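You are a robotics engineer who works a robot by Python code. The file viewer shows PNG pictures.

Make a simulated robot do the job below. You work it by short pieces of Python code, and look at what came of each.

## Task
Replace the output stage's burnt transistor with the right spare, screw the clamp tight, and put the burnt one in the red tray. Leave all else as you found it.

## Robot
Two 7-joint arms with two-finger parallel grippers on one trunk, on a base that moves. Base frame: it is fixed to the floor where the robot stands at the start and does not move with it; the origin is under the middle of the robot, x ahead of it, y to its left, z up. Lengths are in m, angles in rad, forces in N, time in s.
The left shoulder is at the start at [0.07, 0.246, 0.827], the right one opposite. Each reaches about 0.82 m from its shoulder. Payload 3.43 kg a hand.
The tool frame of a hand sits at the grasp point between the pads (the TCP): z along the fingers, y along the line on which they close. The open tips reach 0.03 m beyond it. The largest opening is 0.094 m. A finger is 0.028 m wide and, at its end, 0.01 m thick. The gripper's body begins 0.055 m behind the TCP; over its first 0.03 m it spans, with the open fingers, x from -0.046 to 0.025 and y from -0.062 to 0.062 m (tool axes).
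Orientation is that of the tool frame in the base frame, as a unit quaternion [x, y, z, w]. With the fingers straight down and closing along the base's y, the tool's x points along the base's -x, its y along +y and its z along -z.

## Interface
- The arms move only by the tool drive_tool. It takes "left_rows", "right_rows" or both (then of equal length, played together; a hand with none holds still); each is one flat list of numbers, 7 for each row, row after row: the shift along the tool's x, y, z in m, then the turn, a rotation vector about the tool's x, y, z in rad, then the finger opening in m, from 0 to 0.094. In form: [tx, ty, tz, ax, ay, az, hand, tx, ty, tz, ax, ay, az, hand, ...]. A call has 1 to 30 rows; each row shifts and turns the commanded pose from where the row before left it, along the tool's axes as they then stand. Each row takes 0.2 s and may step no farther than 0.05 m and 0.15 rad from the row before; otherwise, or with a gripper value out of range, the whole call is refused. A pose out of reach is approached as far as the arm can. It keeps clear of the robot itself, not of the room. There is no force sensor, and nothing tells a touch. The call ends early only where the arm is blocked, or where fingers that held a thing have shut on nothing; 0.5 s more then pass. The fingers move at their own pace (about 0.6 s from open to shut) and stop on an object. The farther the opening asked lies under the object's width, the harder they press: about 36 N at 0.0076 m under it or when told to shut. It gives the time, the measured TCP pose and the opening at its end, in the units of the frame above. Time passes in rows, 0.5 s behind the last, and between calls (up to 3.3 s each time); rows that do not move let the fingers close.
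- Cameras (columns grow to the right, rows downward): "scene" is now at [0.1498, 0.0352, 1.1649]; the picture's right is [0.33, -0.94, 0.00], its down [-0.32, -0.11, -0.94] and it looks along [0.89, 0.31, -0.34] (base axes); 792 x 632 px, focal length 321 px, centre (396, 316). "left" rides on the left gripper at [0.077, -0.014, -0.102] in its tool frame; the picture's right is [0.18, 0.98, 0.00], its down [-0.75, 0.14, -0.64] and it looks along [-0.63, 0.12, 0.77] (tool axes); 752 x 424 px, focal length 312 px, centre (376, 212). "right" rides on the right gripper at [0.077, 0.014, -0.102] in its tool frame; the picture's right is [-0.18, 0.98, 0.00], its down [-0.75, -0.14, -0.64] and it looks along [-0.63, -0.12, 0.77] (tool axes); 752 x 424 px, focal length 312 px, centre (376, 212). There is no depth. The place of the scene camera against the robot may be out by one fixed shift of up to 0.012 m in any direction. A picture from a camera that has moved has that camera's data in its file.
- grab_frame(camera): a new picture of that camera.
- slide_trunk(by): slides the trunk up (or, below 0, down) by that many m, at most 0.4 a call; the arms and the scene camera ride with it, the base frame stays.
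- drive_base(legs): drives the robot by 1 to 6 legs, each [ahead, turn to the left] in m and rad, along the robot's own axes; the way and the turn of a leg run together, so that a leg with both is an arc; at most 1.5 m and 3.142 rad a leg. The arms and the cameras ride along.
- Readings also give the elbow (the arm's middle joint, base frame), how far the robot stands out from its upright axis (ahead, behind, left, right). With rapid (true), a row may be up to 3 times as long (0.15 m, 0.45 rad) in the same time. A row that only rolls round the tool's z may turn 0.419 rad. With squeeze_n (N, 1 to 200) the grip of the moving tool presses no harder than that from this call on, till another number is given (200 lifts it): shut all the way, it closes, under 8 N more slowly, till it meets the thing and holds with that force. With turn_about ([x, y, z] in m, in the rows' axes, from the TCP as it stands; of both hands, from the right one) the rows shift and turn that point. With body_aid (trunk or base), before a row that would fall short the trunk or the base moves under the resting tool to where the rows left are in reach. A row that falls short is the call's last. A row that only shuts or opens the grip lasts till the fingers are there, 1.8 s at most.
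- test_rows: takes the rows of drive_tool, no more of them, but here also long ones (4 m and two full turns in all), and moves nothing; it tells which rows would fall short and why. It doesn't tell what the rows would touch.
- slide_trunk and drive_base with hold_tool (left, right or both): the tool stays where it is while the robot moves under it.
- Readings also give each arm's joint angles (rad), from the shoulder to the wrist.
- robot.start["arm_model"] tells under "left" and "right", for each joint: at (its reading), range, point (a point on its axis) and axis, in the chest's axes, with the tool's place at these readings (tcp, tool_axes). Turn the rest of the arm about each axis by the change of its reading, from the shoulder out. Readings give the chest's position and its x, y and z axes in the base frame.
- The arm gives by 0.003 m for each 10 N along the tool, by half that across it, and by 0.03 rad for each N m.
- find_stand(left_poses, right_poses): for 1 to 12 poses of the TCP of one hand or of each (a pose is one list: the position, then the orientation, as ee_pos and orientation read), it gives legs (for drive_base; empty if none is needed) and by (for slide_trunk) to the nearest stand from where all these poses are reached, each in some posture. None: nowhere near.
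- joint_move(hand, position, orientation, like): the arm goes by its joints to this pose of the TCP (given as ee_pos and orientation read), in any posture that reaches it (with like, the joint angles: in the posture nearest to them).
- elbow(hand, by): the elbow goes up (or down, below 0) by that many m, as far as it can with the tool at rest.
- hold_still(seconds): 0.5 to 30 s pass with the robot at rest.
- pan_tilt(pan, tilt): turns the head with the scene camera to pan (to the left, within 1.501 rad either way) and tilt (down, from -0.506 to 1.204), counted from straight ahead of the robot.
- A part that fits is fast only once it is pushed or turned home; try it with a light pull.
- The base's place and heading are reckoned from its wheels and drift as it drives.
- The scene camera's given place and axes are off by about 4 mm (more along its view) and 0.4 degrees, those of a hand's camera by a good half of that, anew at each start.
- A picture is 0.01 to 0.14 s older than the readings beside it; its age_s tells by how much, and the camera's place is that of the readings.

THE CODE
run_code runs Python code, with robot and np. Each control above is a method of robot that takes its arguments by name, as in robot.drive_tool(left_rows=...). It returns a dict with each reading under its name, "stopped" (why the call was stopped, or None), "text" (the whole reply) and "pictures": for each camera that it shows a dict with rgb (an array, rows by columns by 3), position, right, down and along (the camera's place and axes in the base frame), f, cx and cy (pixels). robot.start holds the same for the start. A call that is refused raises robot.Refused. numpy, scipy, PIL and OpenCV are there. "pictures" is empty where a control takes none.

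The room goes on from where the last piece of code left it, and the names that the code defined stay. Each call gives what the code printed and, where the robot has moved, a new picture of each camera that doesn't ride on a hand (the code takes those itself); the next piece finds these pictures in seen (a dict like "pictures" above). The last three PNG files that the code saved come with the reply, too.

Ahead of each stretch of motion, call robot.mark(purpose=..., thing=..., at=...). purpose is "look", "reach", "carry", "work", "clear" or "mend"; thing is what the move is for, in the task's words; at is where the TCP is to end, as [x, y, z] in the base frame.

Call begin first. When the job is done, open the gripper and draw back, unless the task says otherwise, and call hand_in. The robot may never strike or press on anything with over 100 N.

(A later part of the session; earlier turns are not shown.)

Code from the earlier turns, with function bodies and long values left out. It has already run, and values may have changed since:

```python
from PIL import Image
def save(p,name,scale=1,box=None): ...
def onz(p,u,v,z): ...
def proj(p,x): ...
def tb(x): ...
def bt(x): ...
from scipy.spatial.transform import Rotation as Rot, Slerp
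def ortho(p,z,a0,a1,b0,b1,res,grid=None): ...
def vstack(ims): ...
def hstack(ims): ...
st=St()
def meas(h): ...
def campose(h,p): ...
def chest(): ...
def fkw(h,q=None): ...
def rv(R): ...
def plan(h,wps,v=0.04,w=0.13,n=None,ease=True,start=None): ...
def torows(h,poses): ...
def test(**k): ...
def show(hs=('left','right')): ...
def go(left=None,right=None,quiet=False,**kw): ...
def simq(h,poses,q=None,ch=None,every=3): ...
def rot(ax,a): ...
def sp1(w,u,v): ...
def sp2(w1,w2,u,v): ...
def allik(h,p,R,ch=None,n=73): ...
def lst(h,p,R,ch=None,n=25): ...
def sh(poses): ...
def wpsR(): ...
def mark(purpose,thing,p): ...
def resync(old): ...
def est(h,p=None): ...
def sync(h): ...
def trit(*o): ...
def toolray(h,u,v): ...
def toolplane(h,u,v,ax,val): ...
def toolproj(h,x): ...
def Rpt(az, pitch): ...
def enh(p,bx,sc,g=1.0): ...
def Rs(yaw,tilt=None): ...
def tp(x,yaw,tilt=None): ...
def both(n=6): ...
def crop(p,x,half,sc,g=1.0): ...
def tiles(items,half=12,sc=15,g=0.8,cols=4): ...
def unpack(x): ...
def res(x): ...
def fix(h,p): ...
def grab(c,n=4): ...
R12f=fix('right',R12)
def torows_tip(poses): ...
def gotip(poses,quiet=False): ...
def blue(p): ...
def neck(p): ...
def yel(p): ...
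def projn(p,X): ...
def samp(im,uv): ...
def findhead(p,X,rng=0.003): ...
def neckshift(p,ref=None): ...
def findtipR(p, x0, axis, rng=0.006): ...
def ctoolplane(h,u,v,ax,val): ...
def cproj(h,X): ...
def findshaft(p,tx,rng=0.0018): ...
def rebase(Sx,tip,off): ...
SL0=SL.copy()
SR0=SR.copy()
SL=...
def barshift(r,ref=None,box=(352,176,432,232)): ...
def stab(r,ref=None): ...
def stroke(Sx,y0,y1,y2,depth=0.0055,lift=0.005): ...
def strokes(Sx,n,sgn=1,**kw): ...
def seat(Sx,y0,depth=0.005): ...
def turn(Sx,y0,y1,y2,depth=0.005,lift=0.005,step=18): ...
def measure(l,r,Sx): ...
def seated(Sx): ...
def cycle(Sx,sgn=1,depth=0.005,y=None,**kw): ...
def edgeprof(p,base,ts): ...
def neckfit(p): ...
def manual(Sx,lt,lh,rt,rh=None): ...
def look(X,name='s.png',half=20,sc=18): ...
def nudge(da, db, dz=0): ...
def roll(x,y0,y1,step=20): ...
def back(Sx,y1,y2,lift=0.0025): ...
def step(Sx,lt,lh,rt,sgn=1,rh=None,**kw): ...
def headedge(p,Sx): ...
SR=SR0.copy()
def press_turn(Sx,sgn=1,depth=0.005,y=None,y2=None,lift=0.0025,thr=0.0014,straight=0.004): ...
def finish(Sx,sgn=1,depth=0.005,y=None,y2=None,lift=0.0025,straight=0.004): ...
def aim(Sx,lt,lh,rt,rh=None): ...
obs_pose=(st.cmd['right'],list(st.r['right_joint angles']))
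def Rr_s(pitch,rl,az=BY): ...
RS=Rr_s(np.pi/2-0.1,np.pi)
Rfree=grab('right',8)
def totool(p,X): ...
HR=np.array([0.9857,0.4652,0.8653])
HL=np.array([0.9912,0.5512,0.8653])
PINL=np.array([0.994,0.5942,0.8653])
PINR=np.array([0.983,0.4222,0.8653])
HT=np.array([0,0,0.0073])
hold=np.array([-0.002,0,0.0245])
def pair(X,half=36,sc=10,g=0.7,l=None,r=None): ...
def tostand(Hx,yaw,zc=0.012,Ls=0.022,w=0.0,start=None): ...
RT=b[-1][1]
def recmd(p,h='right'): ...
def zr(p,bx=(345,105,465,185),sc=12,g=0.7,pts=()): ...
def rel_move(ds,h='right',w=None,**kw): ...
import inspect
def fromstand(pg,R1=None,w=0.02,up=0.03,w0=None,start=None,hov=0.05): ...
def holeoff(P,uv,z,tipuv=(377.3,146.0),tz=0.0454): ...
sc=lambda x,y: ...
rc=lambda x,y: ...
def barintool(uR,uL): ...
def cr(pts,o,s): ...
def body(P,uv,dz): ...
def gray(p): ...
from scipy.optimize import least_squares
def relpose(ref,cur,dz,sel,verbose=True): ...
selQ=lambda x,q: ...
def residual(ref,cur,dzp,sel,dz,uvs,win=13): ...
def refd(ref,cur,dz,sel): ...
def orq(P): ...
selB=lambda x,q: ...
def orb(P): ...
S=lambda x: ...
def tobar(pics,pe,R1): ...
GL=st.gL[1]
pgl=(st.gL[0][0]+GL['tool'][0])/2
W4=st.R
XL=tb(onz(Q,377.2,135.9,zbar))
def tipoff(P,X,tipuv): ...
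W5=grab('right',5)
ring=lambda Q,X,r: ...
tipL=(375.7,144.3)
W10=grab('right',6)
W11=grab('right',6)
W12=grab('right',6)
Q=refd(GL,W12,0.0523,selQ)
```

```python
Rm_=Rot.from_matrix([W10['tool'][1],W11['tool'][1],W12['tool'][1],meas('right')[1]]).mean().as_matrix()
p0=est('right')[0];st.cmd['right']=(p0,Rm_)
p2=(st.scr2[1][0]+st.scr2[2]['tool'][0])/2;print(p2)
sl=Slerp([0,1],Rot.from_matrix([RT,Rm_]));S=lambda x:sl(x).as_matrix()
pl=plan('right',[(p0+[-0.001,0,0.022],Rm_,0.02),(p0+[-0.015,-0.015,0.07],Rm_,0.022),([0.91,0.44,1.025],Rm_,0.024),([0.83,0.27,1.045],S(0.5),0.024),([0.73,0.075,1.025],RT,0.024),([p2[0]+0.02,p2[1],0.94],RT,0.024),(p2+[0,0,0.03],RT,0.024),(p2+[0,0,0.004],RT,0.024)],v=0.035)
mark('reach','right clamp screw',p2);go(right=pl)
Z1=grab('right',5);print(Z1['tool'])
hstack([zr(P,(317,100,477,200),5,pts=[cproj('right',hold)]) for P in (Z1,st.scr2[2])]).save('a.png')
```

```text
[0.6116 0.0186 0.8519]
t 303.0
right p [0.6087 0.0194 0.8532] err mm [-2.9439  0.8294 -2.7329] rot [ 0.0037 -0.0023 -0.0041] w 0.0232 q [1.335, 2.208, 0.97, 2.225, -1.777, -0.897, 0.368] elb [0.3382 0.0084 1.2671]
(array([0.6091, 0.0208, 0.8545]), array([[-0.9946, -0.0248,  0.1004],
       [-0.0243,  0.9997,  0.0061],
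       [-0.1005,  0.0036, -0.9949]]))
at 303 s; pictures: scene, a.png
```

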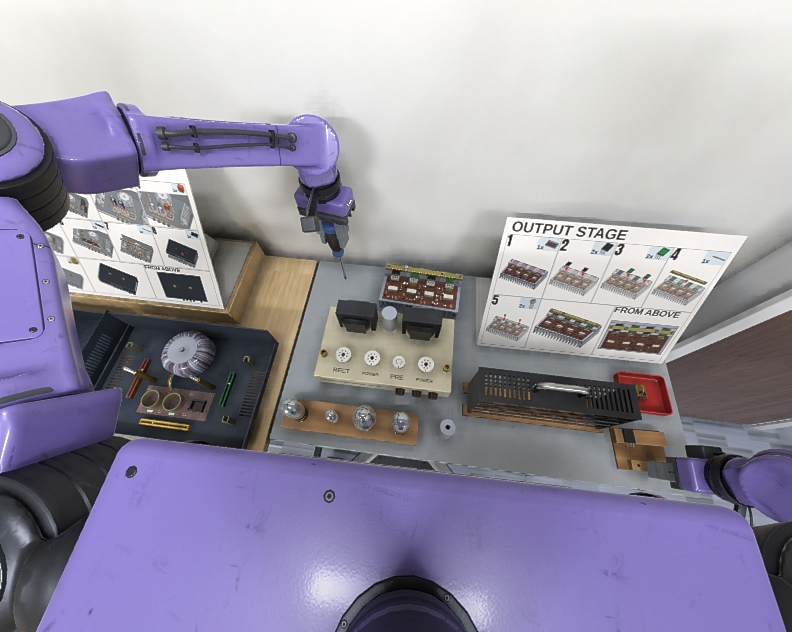

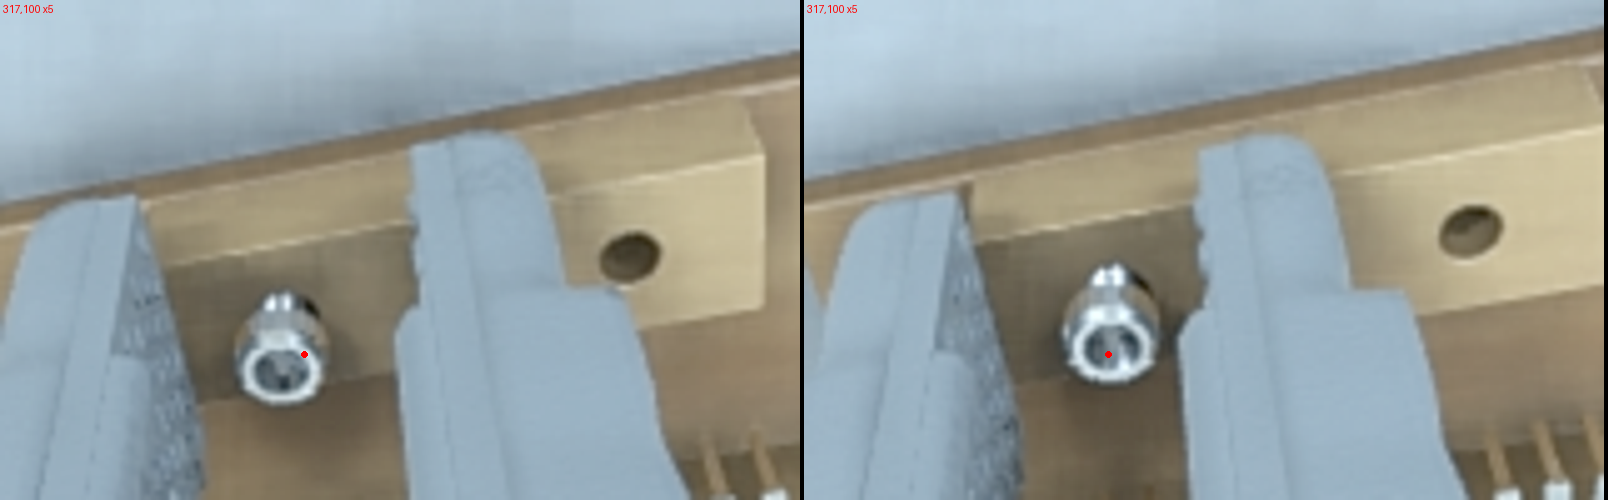

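```python
A=ctoolplane('right',378.3,169.2,2,0.0250);Bq=ctoolplane('right',317+667/5,100+231/5,2,0.0372)
r=least_squares(lambda x:np.r_[cproj('right',A+x)-[373.4,174.0],cproj('right',Bq+x)-[317+631/5,100+257/5],(x[2]-0.0023)*600],np.zeros(3),x_scale=1e-3);print(r.x*1000,r.fun)
d=Z1['tool'][1]@(A+r.x-[-0.0015,0,0.0250]);print(d*1000)
p,Rc=st.cmd['right'];p=p+d*[0.93,0.9,1]
go(right=[(p,Rc,0.018)])
Z2=grab('right',4)
zr(Z2,(317,100,477,200),5,pts=[(377.8,169.2)]).save('a.png')
```

```text
[-3.6952 -3.1055  2.516 ] [-0.1591 -0.0406  0.1655  0.0668  0.1296]
[ 3.9628 -2.6874 -2.1454]
t 303.8
right p [0.6137 0.0181 0.8517] err mm [-1.6374  1.9328 -2.0875] rot [ 0.0037 -0.0023 -0.0041] w 0.0194 q [1.342, 2.19, 0.972, 2.21, -1.768, -0.899, 0.368] elb [0.344  0.0075 1.2634]
at 304 s; pictures: scene, a.png
```

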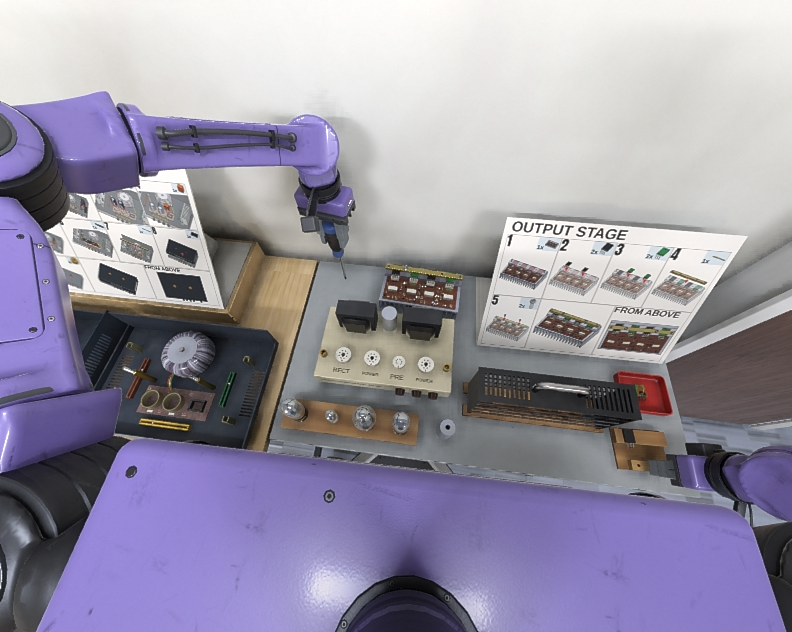

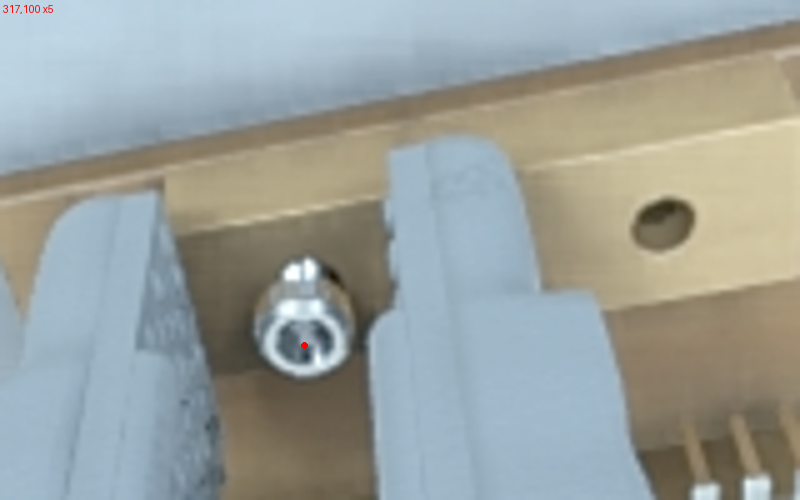

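```python
p,Rc=st.cmd['right']
go(right=[(p,Rc,0.0)],squeeze_n=15)
pgr=pgl+(HR-HL)+[0.0005,0,0]
mark('carry','right clamp screw',pgr)
rel_move([(0,0,3),(0,0,9),(0,0,20)])
Z3=grab('right',4)
assert 0.007<st.r['right_opening']<0.0095 if 'right_opening' in st.r else True
go(right=tobar((Z1,Z2,Z3),pgr+[0,0,0.021],RS))
both(6);Z4=st.R
selQ2=lambda x,q:0.90<x[0]-0.064*(x[1]-0.53)<0.962 and 0.43<x[1]<0.58 and q[1]>8
relpose(GL,Z4,0.0523,selQ2)
hstack([zr(Z4,(357,125,397,180),14,g=0.8),zr(Z3,(357,125,397,180),14,g=0.8),zr(W4,(357,125,397,180),14,g=0.8)]).save('a.png')
save(Z4,'b.png',2)
```

```text
t 304.7
right p [0.6132 0.0178 0.8515] err mm [-2.0872  1.6927 -2.2875] rot [ 0.0035 -0.0004 -0.0061] w 0.0079 q [1.34, 2.192, 0.97, 2.208, -1.768, -0.897, 0.367] elb [0.344  0.0075 1.2634]
t 305.8
right p [0.6137 0.0162 0.8714] err mm [-1.5966  0.0651 -2.3875] rot [ 0.0038 -0.0023 -0.0061] w 0.0078 q [1.318, 2.236, 1.042, 2.251, -1.707, -0.949, 0.351] elb [0.3329 0.0128 1.2745]
t 310.8
right p [0.9805 0.4671 0.9157] err mm [-2.0593  0.9817 -1.5999] rot [-0.0046  0.0019  0.0022] w 0.0078 q [1.178, 0.291, 1.724, 1.272, -1.491, -1.744, 1.59] elb [0.7551 0.2088 1.1416]
n 178 med err 7.96 cur-ref mm [ -6.55 -83.67  19.72] rot [-0.005   0.0126 -0.0022]
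at 311 s; pictures: scene, a.png, b.png
```

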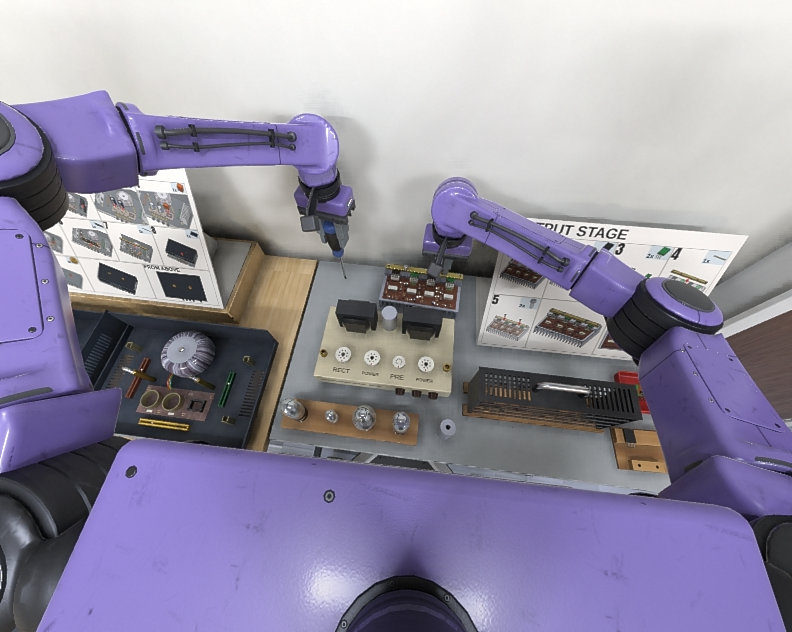

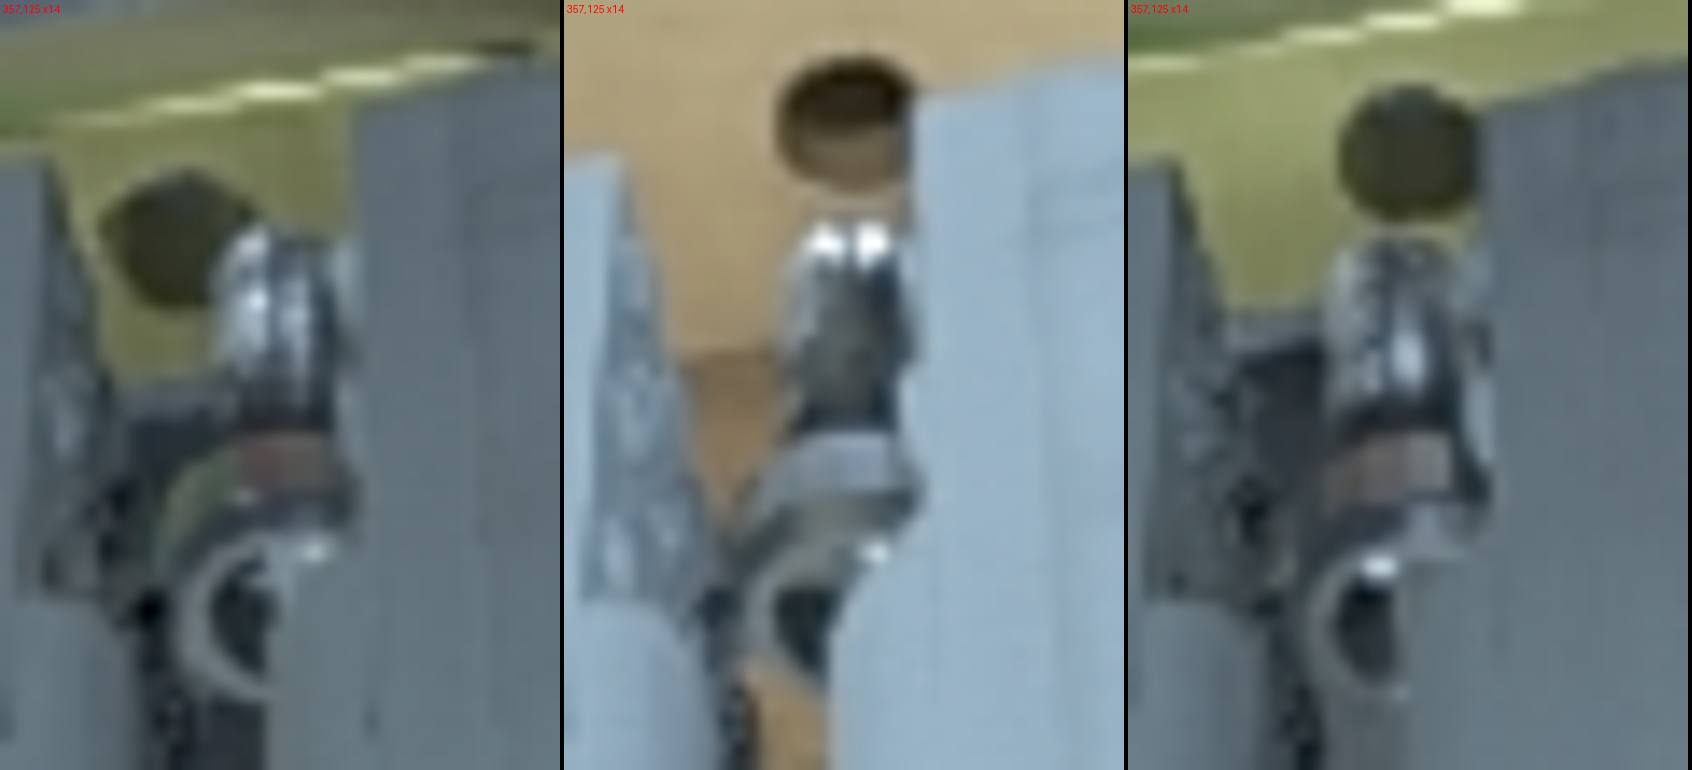

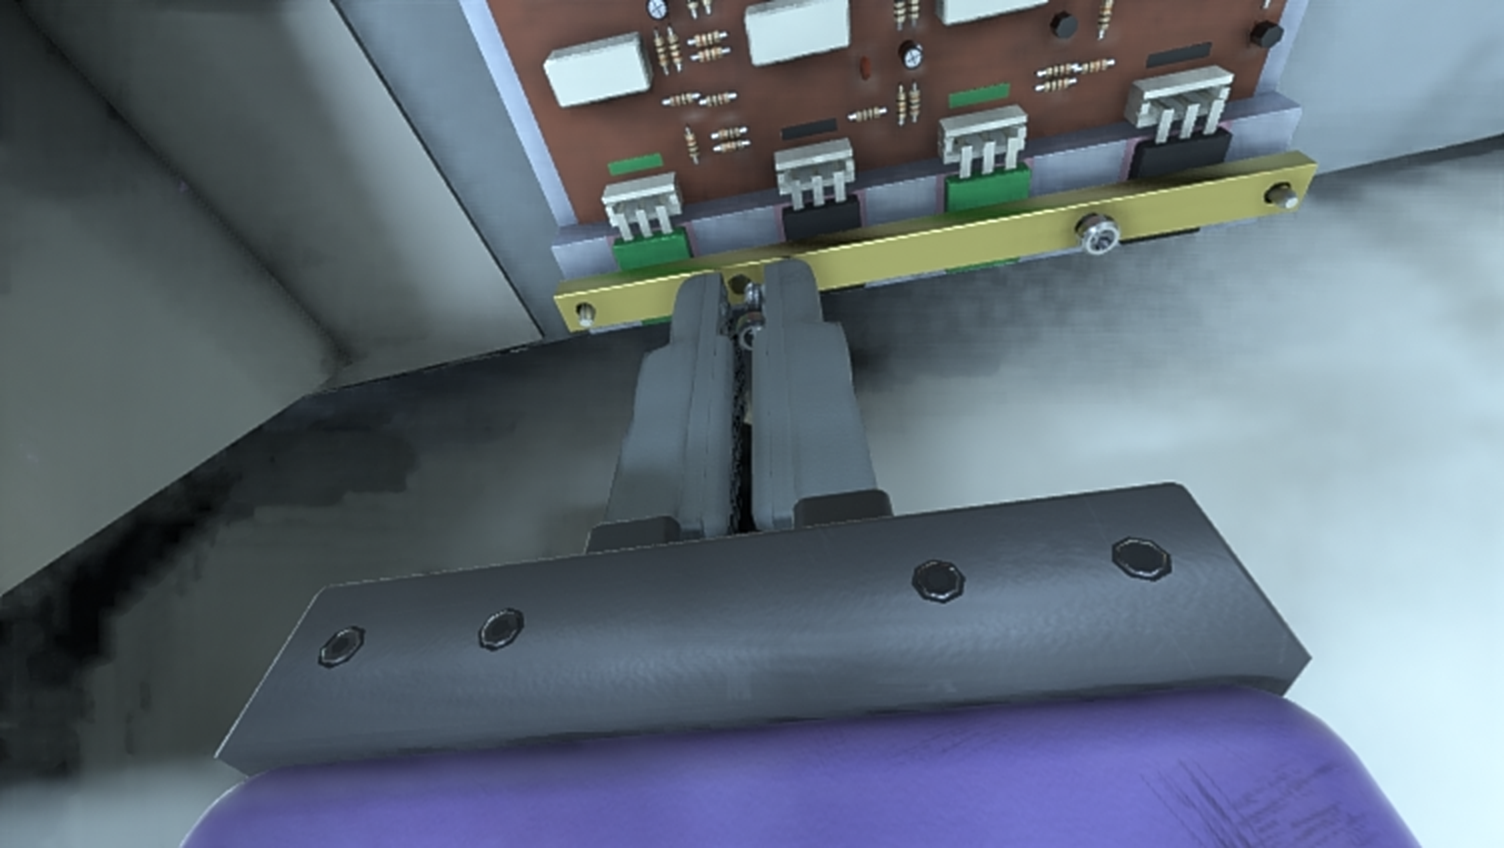

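```python
hstack([ortho(Z4,0.8653,P[0]-0.01,P[0]+0.01,P[1]-0.01,P[1]+0.01,0.00004,0.002) for P in (PINL,HR,PINR)]).save('b.png');print(Z4['tool'][0])
hstack([ortho(W4,0.8653,P[0]-0.01,P[0]+0.01,P[1]-0.01,P[1]+0.01,0.00004,0.002) for P in (PINL,HL,PINR)]).save('c.png');print(W4['tool'][0])
```

```text
[0.9801 0.4683 0.916 ]
[0.9864 0.5524 0.9197]
at 311 s; pictures: b.png, c.png
```

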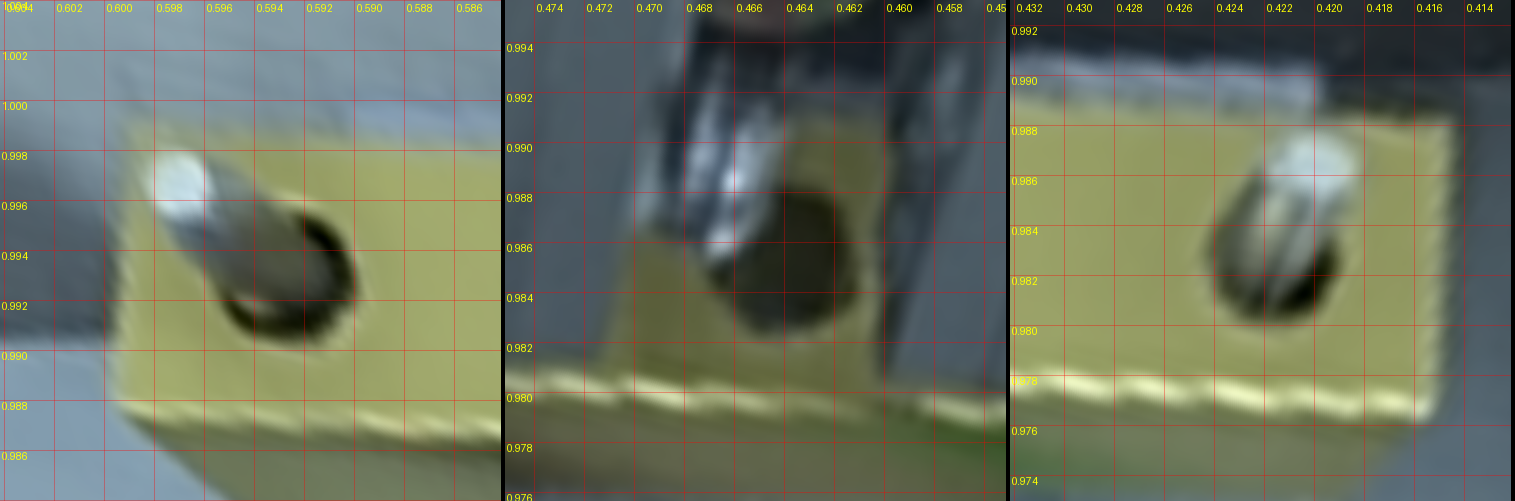

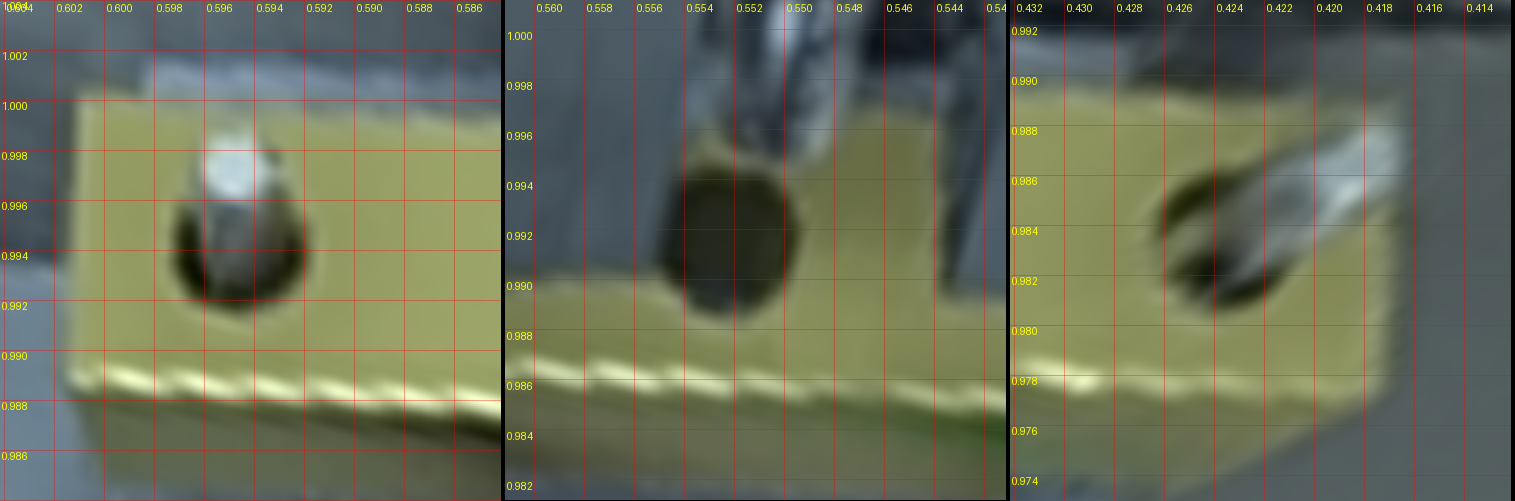

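```python
tipR=(377.1,145.0)
XR=tb(onz(Z4,357+180/14,125+240/14,0.8642));print(XR)
def tipoffR(P):
    t,R=refd(Z4,P,0.0723,selQ2)['tool'] if P is not Z4 else Z4['tool'];d=(XR-(t+R@ctoolplane('right',*tipR,2,0.0454)))*1000;print('hole-tip mm',d.round(2));return d
d=tipoffR(Z4)
e=d+[0.3,0,2.2];e[0]-=0.3*np.sign(e[0]);e[1]-=0.4*np.sign(e[1])
rel_move([(e[0],e[1],e[2]*0.5),tuple(e)])
Z5=grab('right',6);d=tipoffR(Z5)
Q=refd(Z4,Z5,0.0723,selQ2)
hstack([zr(Z5,(357,125,397,180),14,g=0.8,pts=ring(Q,XR,0.0029)),zr(Z5,(357,125,397,180),14,g=0.8),zr(W5,(357,125,397,180),14,g=0.8)]).save('a.png')
```

```text
[0.9858 0.4638 0.8642]
hole-tip mm [ 1.56 -4.21 -6.62]
t 311.6
right p [0.9846 0.4633 0.9111] err mm [ 0.4781  0.9111 -1.7796] rot [-0.0025  0.0021  0.0003] w 0.0078 q [1.175, 0.297, 1.723, 1.262, -1.499, -1.726, 1.569] elb [0.7527 0.2067 1.1385]
hole-tip mm [-1.53  0.56 -2.32]
at 312 s; pictures: scene, a.png
```

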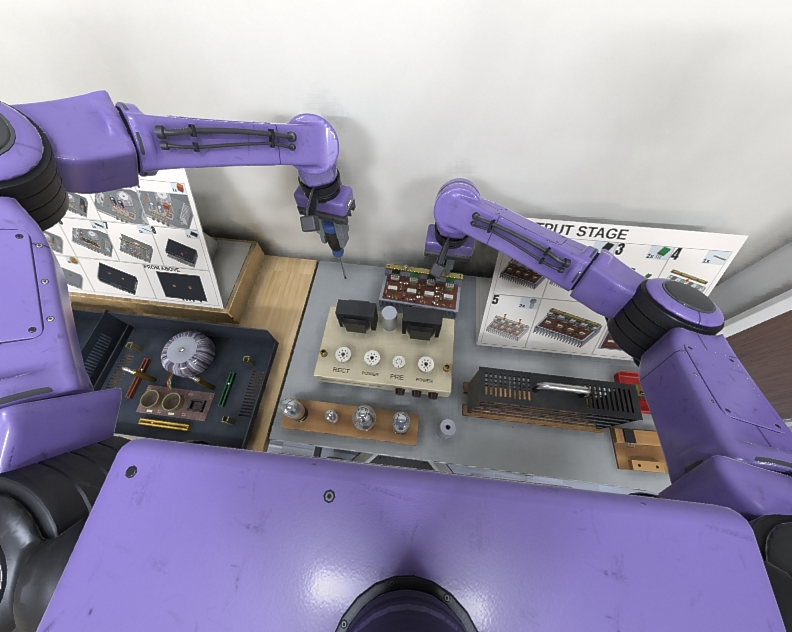

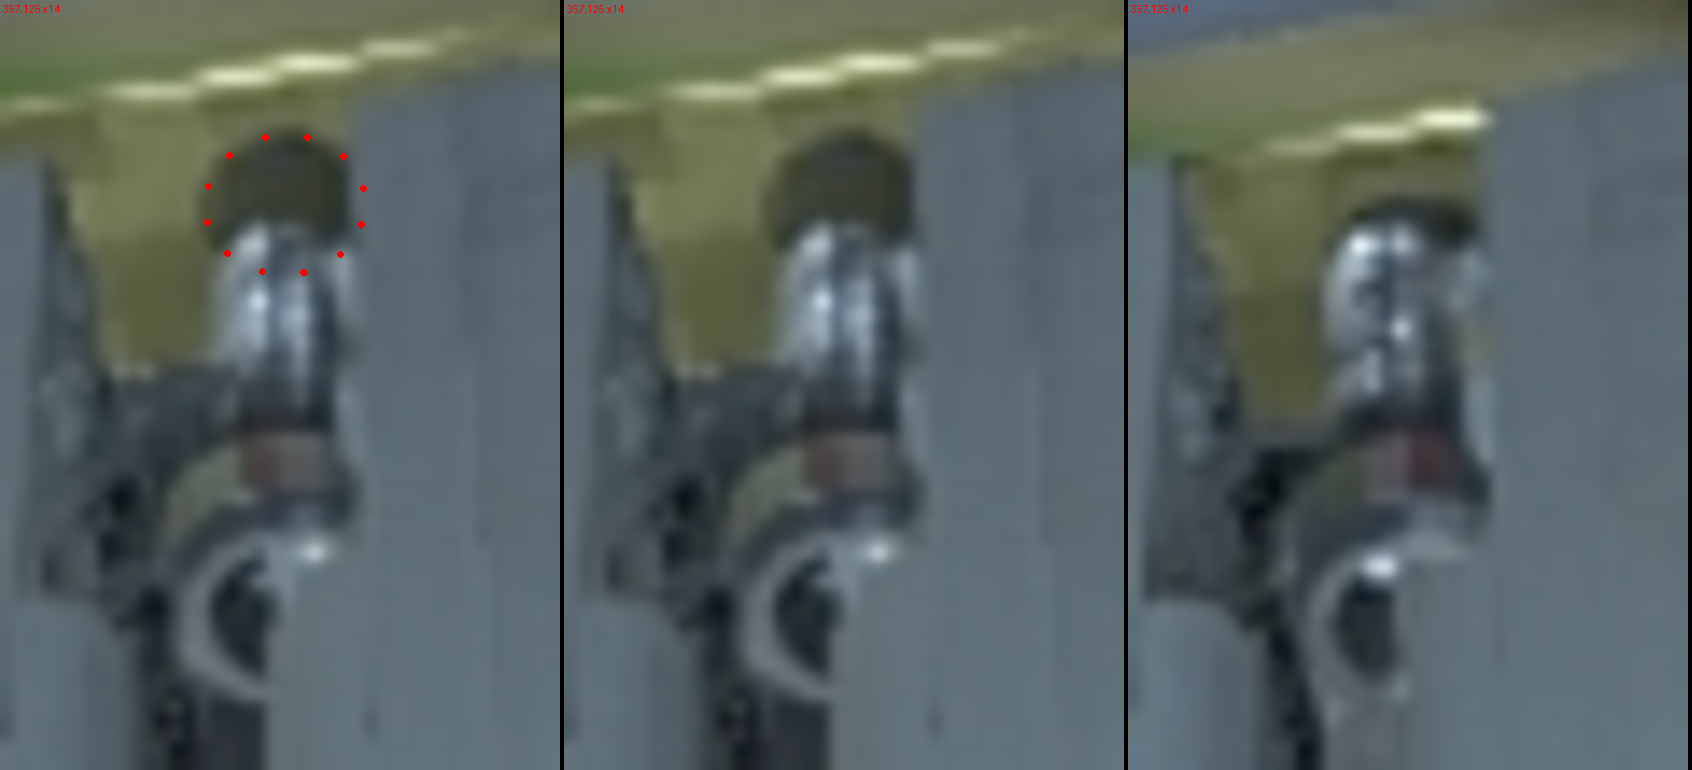

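```python
rel_move([(-0.7,0.2,-1.6)])
Z6=grab('right',6);d=tipoffR(Z6);Z7=Z6
if abs(d[0]+0.35)<0.5 and abs(d[1])<0.6:
    rel_move([(0,0,-1.5),(0,0,-4)])
    Z7=grab('right',6);d=tipoffR(Z7)
hstack([zr(P,(357,125,397,180),14,g=0.8) for P in (Z6,Z7)]).save('a.png')
```

```text
t 312.1
right p [0.9829 0.4635 0.9104] err mm [-0.5559  0.9196 -0.8796] rot [-0.0043 -0.0001  0.0002] w 0.0078 q [1.173, 0.298, 1.721, 1.265, -1.501, -1.723, 1.571] elb [0.7527 0.2067 1.1385]
hole-tip mm [-0.84  0.58 -1.89]
t 312.9
right p [0.9819 0.4636 0.9047] err mm [-1.533   1.0428 -2.5796] rot [-0.0025  0.0021  0.0003] w 0.0078 q [1.168, 0.295, 1.714, 1.255, -1.508, -1.712, 1.562] elb [0.7523 0.2061 1.1377]
hole-tip mm [-0.7   0.6   3.29]
at 313 s; pictures: scene, a.png
```

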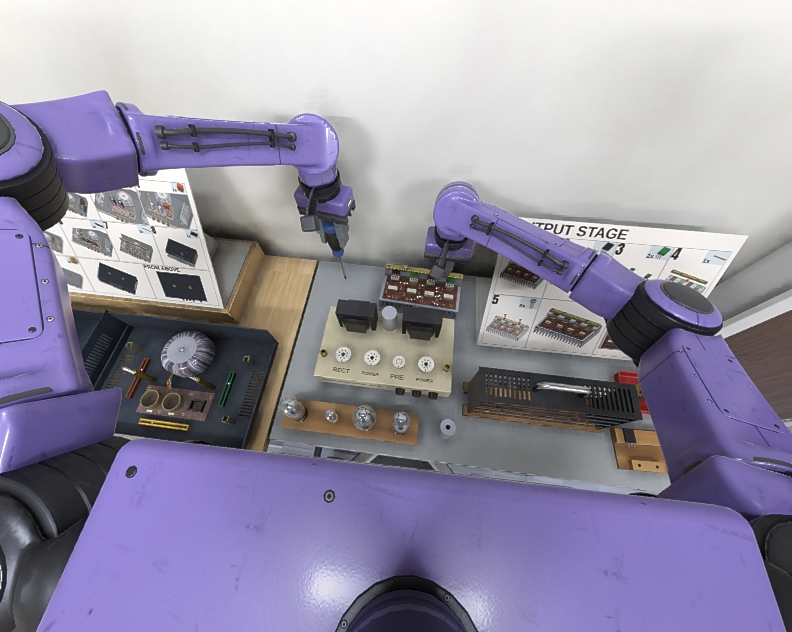

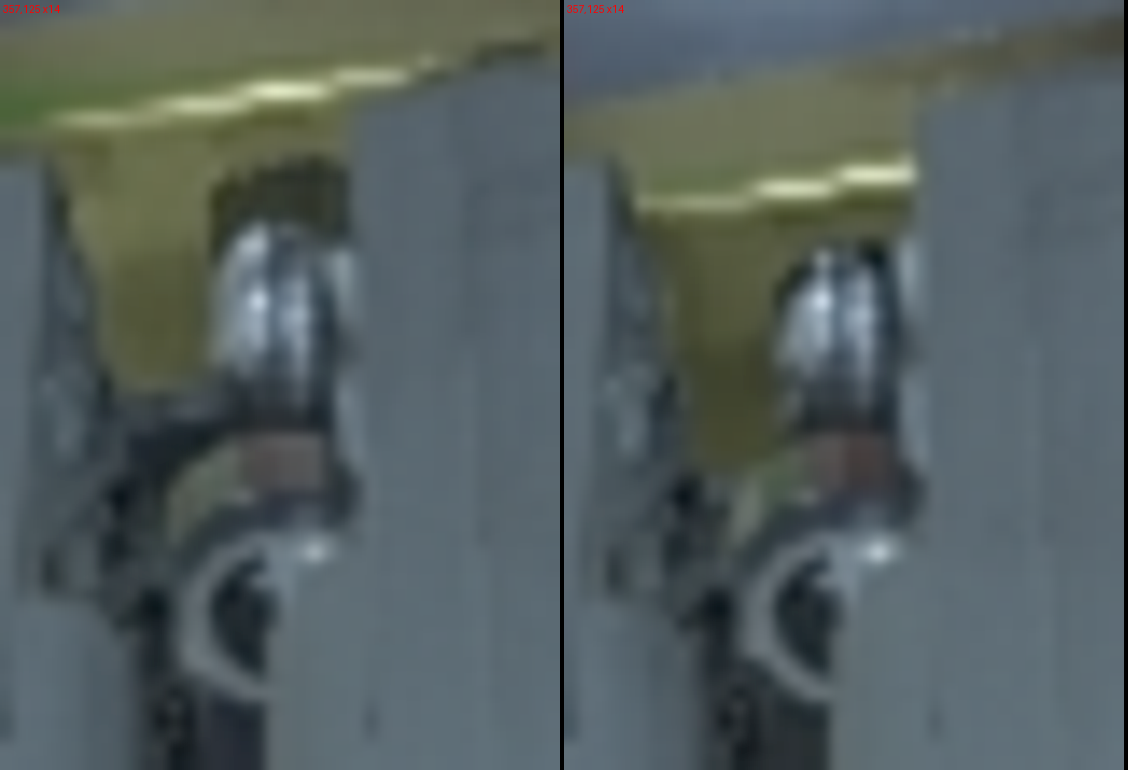

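```python
rel_move([(-0.2,0.3,-3),(-0.2,0.4,-7),(-0.2,0.4,-10.7)])
Z8=grab('right',6);d=tipoffR(Z8)
hstack([zr(P,(357,125,397,180),14,g=0.8) for P in (Z8,W11)]).save('a.png')
```

```text
t 313.8
right p [0.9831 0.4641 0.8965] err mm [-0.1172  1.1137 -0.0796] rot [-0.0025  0.0021  0.0003] w 0.0078 q [1.161, 0.286, 1.703, 1.239, -1.524, -1.686, 1.552] elb [0.7538 0.2109 1.1345]
hole-tip mm [ 0.16 -0.71 11.89]
at 314 s; pictures: scene, a.png
```

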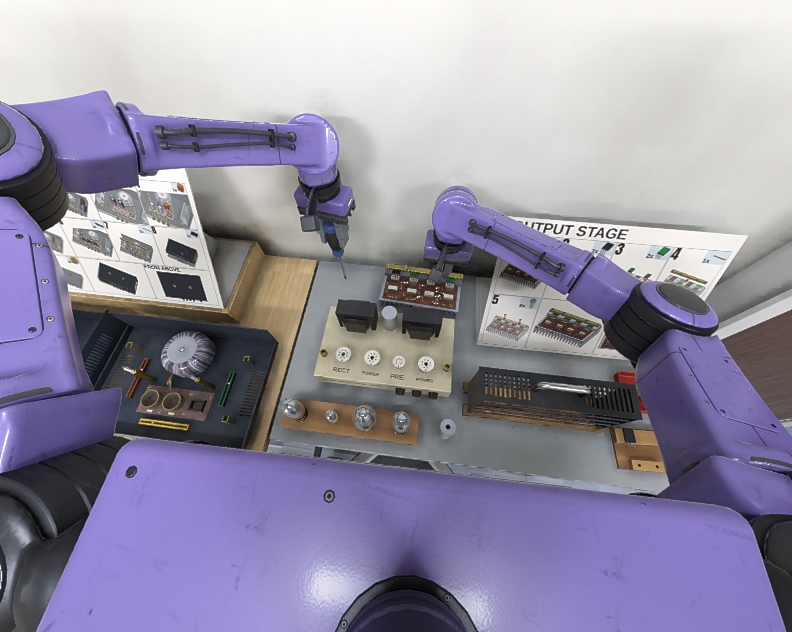

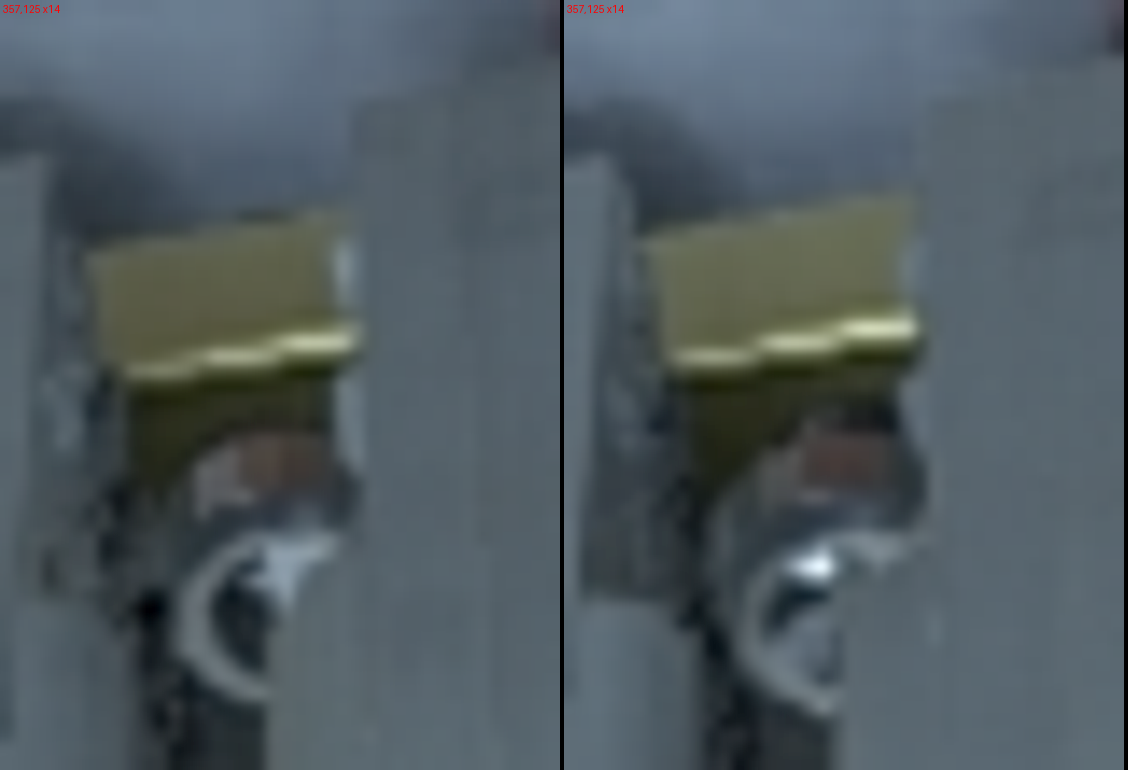

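```python
rel_move([(0.4,-0.6,-0.8)])
Z9=grab('right',5);d=tipoffR(Z9)
mark('clear','right clamp screw',st.cmd['right'][0])
rel_move([(0,0,1.2)],w=0.02)
both(6);Z10=st.R;d=tipoffR(Z10)
Q=refd(Z4,Z10,0.0723,selQ2)
hstack([zr(Z10,(337,120,417,200),9,pts=ring(Q,XR+HT,0.004)+[proj(Q,bt(XR+HT))]),zr(W12,(337,120,417,200),9)]).save('a.png')
print(st.tip,st.zt,st.rise,SL,SR,SL0,SR0,vars(st).keys())
```

```text
t 314.2
right p [0.983  0.464  0.8965] err mm [-0.6129  1.6849  0.7204] rot [-0.0023  0.0001  0.0003] w 0.0078 q [1.161, 0.288, 1.702, 1.239, -1.524, -1.684, 1.55] elb [0.7512 0.208  1.1372]
hole-tip mm [ 0.15 -0.72 11.89]
t 314.7
right p [0.9817 0.464  0.8952] err mm [-1.9442  1.5969 -1.7796] rot [-0.0003  0.0003  0.0004] w 0.0203 q [1.157, 0.29, 1.702, 1.243, -1.527, -1.679, 1.548] elb [0.7524 0.2087 1.1374]
hole-tip mm [ 0.15 -0.2  13.79]
((array([0.9205, 0.4978, 0.9549]), array([[ 0.3211,  0.1476,  0.9355],
       [ 0.0479, -0.9891,  0.1396],
       [ 0.9458,  0.    , -0.3247]])), [1.909, -0.147, 0.539, 1.941, -2.339, -1.618, 0.023])
[-0.0015 -0.0006  0.1747] 0.8693716438265686 0.00045 [0.9908 0.5511 0.8724] [0.9844 0.4649 0.8726] [0.9908 0.5511 0.8695] [0.9844 0.4649 0.8695] dict_keys(['r', 'cmd', 'w', 'tip', 'L', 'R', 'Lend', 'Rend', 'dzz', 'zt', 'rise', 'i0', 'scr2', 'gL', 'outL', 'scr1', 'Lbar', 'gB', 'barpark'])
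at 315 s; pictures: scene, a.png
```

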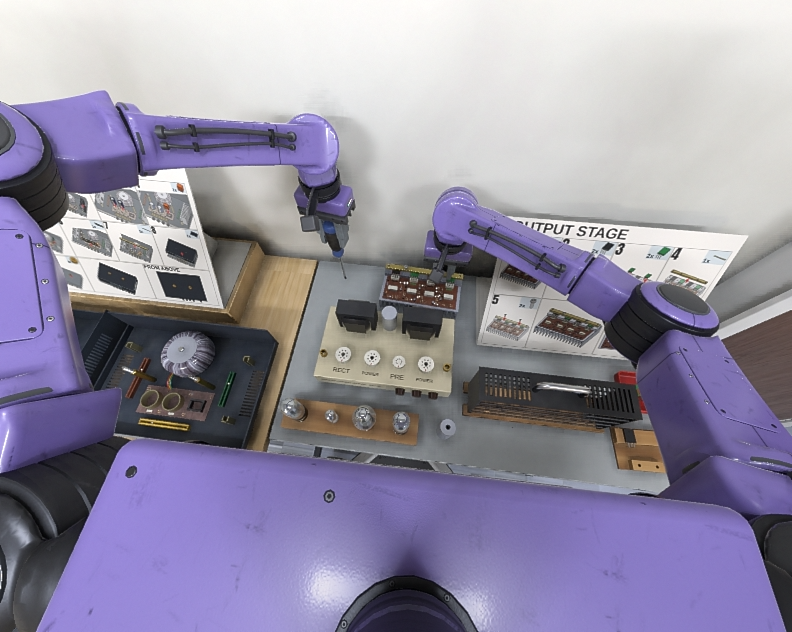

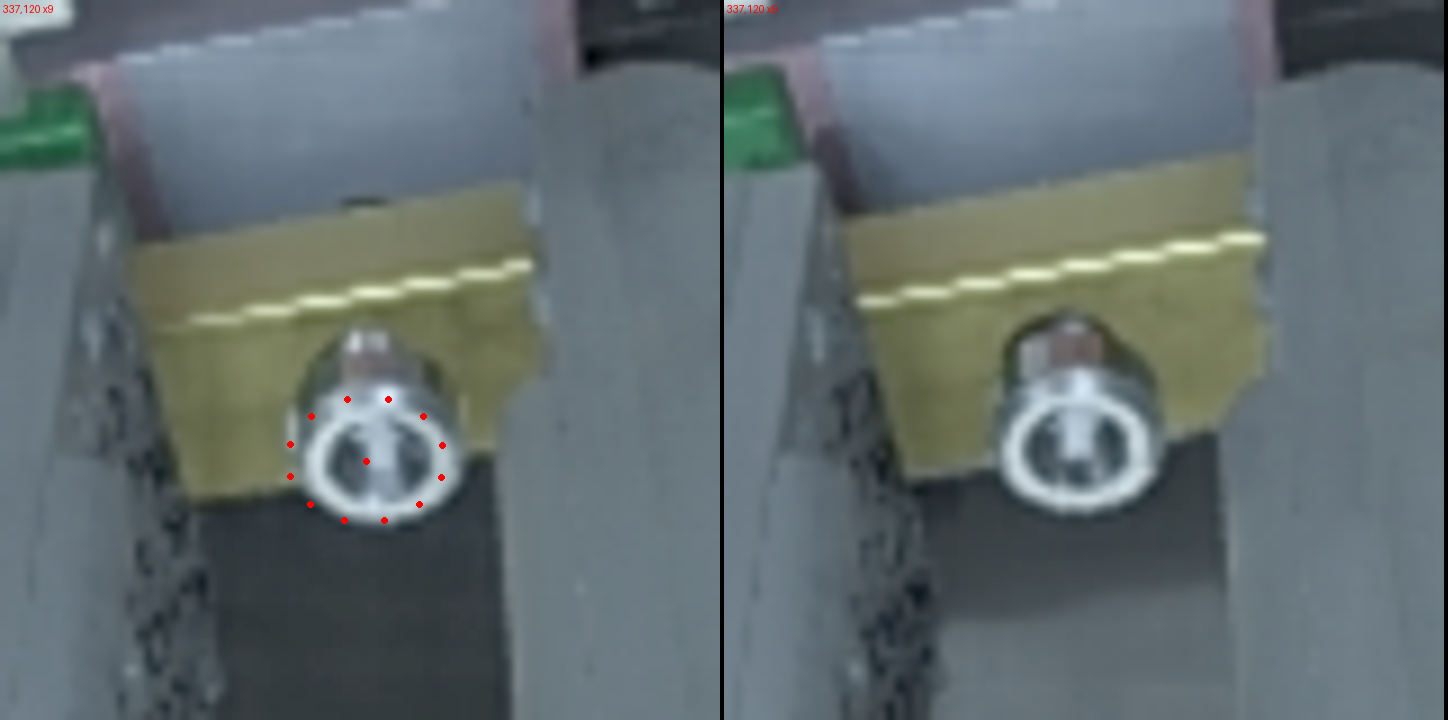

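```python
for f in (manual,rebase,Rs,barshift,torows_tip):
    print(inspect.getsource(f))
po,Ro=obs_pose[0]
Rm_=Rot.from_matrix([P['tool'][1] for P in (Z5,Z6,Z7,Z10)]+[meas('right')[1]]).mean().as_matrix()
p0=est('right')[0];st.cmd['right']=(p0,Rm_)
plo=plan('right',[(p0+[-0.002,0,0.025],Rm_,0.024),([0.93,0.47,0.98],Rr_s(1.2,2.0,0.1),0.05),([0.915,0.48,0.985],Rr_s(0.75,0.9,0.2),0.08),(po,Ro,0.094)],v=0.035,w=0.14)
print(len(plo));test(right=plo);simq('right',plo)
print(R12f['tool'],Rfree['tool'],st.r['left_joint angles'],meas('left'))
save(Rfree,'a.png',1.5)
```

```text
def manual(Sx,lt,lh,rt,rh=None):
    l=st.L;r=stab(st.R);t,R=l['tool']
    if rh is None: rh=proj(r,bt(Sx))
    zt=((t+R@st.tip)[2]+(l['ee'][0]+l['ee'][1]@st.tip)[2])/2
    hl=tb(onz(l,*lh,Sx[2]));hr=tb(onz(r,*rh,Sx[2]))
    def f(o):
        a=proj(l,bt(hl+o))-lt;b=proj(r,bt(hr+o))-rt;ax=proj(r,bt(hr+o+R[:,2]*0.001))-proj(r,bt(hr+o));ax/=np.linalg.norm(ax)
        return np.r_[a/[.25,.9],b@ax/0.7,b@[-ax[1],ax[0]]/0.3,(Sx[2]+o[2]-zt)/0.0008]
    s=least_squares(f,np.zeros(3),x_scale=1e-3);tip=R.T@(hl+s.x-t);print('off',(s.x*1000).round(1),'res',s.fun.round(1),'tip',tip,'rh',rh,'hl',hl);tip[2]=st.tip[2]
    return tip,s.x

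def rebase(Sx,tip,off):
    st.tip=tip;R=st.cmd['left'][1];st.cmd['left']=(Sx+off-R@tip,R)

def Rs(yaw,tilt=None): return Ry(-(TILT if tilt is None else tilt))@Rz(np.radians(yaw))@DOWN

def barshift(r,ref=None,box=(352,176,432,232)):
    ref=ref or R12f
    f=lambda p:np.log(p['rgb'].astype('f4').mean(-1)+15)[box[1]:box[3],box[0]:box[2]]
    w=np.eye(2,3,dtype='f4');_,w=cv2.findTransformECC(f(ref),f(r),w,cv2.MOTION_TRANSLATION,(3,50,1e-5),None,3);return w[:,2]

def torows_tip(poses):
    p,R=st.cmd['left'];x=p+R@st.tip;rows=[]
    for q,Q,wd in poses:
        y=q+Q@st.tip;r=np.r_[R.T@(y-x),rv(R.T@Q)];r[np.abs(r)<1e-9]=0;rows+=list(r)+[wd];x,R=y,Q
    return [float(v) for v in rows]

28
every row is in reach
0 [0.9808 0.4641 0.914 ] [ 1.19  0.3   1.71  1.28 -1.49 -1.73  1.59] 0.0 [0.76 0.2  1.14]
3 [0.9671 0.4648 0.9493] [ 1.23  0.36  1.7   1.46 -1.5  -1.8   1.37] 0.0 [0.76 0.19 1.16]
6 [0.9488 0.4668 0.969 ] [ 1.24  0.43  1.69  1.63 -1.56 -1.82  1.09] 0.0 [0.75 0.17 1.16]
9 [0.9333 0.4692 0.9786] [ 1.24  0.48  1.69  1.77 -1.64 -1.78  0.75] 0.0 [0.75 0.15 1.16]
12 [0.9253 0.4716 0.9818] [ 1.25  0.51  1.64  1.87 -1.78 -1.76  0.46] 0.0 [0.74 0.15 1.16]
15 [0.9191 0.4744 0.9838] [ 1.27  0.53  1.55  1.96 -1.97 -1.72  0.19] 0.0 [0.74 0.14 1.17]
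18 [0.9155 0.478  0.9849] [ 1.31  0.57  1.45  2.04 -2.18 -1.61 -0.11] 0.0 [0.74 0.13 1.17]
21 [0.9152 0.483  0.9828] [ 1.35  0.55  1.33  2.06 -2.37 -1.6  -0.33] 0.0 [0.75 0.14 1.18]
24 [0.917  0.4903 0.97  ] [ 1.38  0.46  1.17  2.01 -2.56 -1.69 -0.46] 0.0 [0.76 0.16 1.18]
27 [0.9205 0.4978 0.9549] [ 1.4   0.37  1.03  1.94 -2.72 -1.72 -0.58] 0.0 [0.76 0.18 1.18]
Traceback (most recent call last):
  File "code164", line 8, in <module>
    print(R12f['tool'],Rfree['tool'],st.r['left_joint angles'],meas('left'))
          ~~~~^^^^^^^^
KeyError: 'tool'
at 315 s; pictures: scene
```

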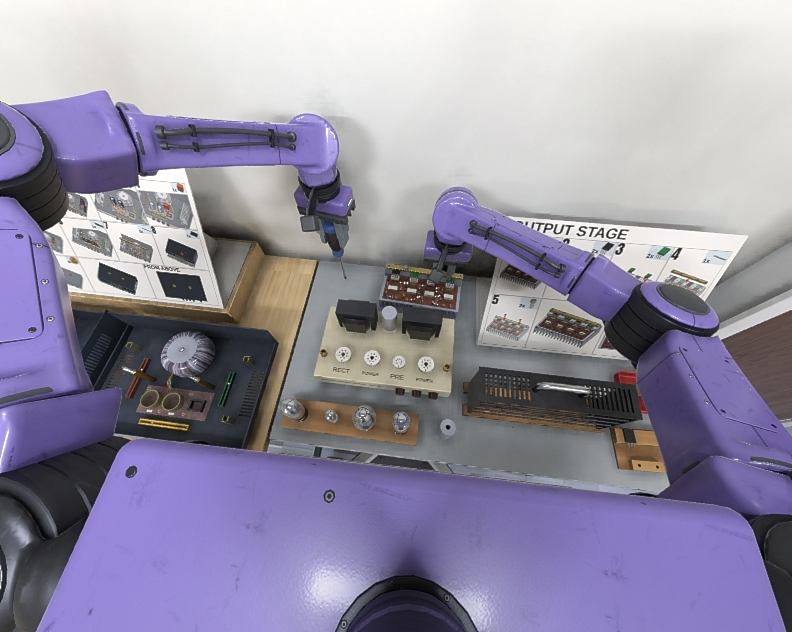

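```python
mark('look','clamp screws',po)
go(right=plo)
both(6);O1=st.R;print(O1['tool'],Rfree['tool'],tb(R12f['position']),tb(O1['position']),tb(Rfree['position']))
print(st.r['left_joint angles'],meas('left'))
vstack([Image.fromarray(O1['rgb']),Image.fromarray(Rfree['rgb'])]).save('a.png')
try: print(barshift(O1),barshift(Rfree))
except Exception as e: print(e)
```

```text
t 320.8
right p [0.9226 0.4984 0.9567] err mm [2.134  0.625  1.7765] rot [-0.0033 -0.0023  0.0017] w 0.0941 q [1.421, 0.368, 1.007, 1.941, -2.719, -1.712, -0.565] elb [0.7629 0.1813 1.1887]
(array([0.9213, 0.497 , 0.9565]), array([[ 0.3166,  0.1483,  0.9369],
       [ 0.053 , -0.9889,  0.1386],
       [ 0.9471,  0.0057, -0.3209]])) (array([0.9198, 0.4992, 0.9544]), array([[ 0.3194,  0.1502,  0.9356],
       [ 0.0492, -0.9887,  0.1419],
       [ 0.9463,  0.0007, -0.3232]])) [0.8542 0.4742 1.0567] [0.8556 0.4739 1.0579] [0.8544 0.4755 1.0559]
[1.967, 0.55, 0.857, 1.522, -0.796, -1.326, 0.941] (array([0.9676, 0.7016, 1.004 ]), array([[-0.9857,  0.1683, -0.0041],
       [ 0.1683,  0.9857,  0.0017],
       [ 0.0043,  0.001 , -1.    ]]))
[-0.7814  0.879 ] [0.4415 0.1818]
at 321 s; pictures: scene, a.png
```

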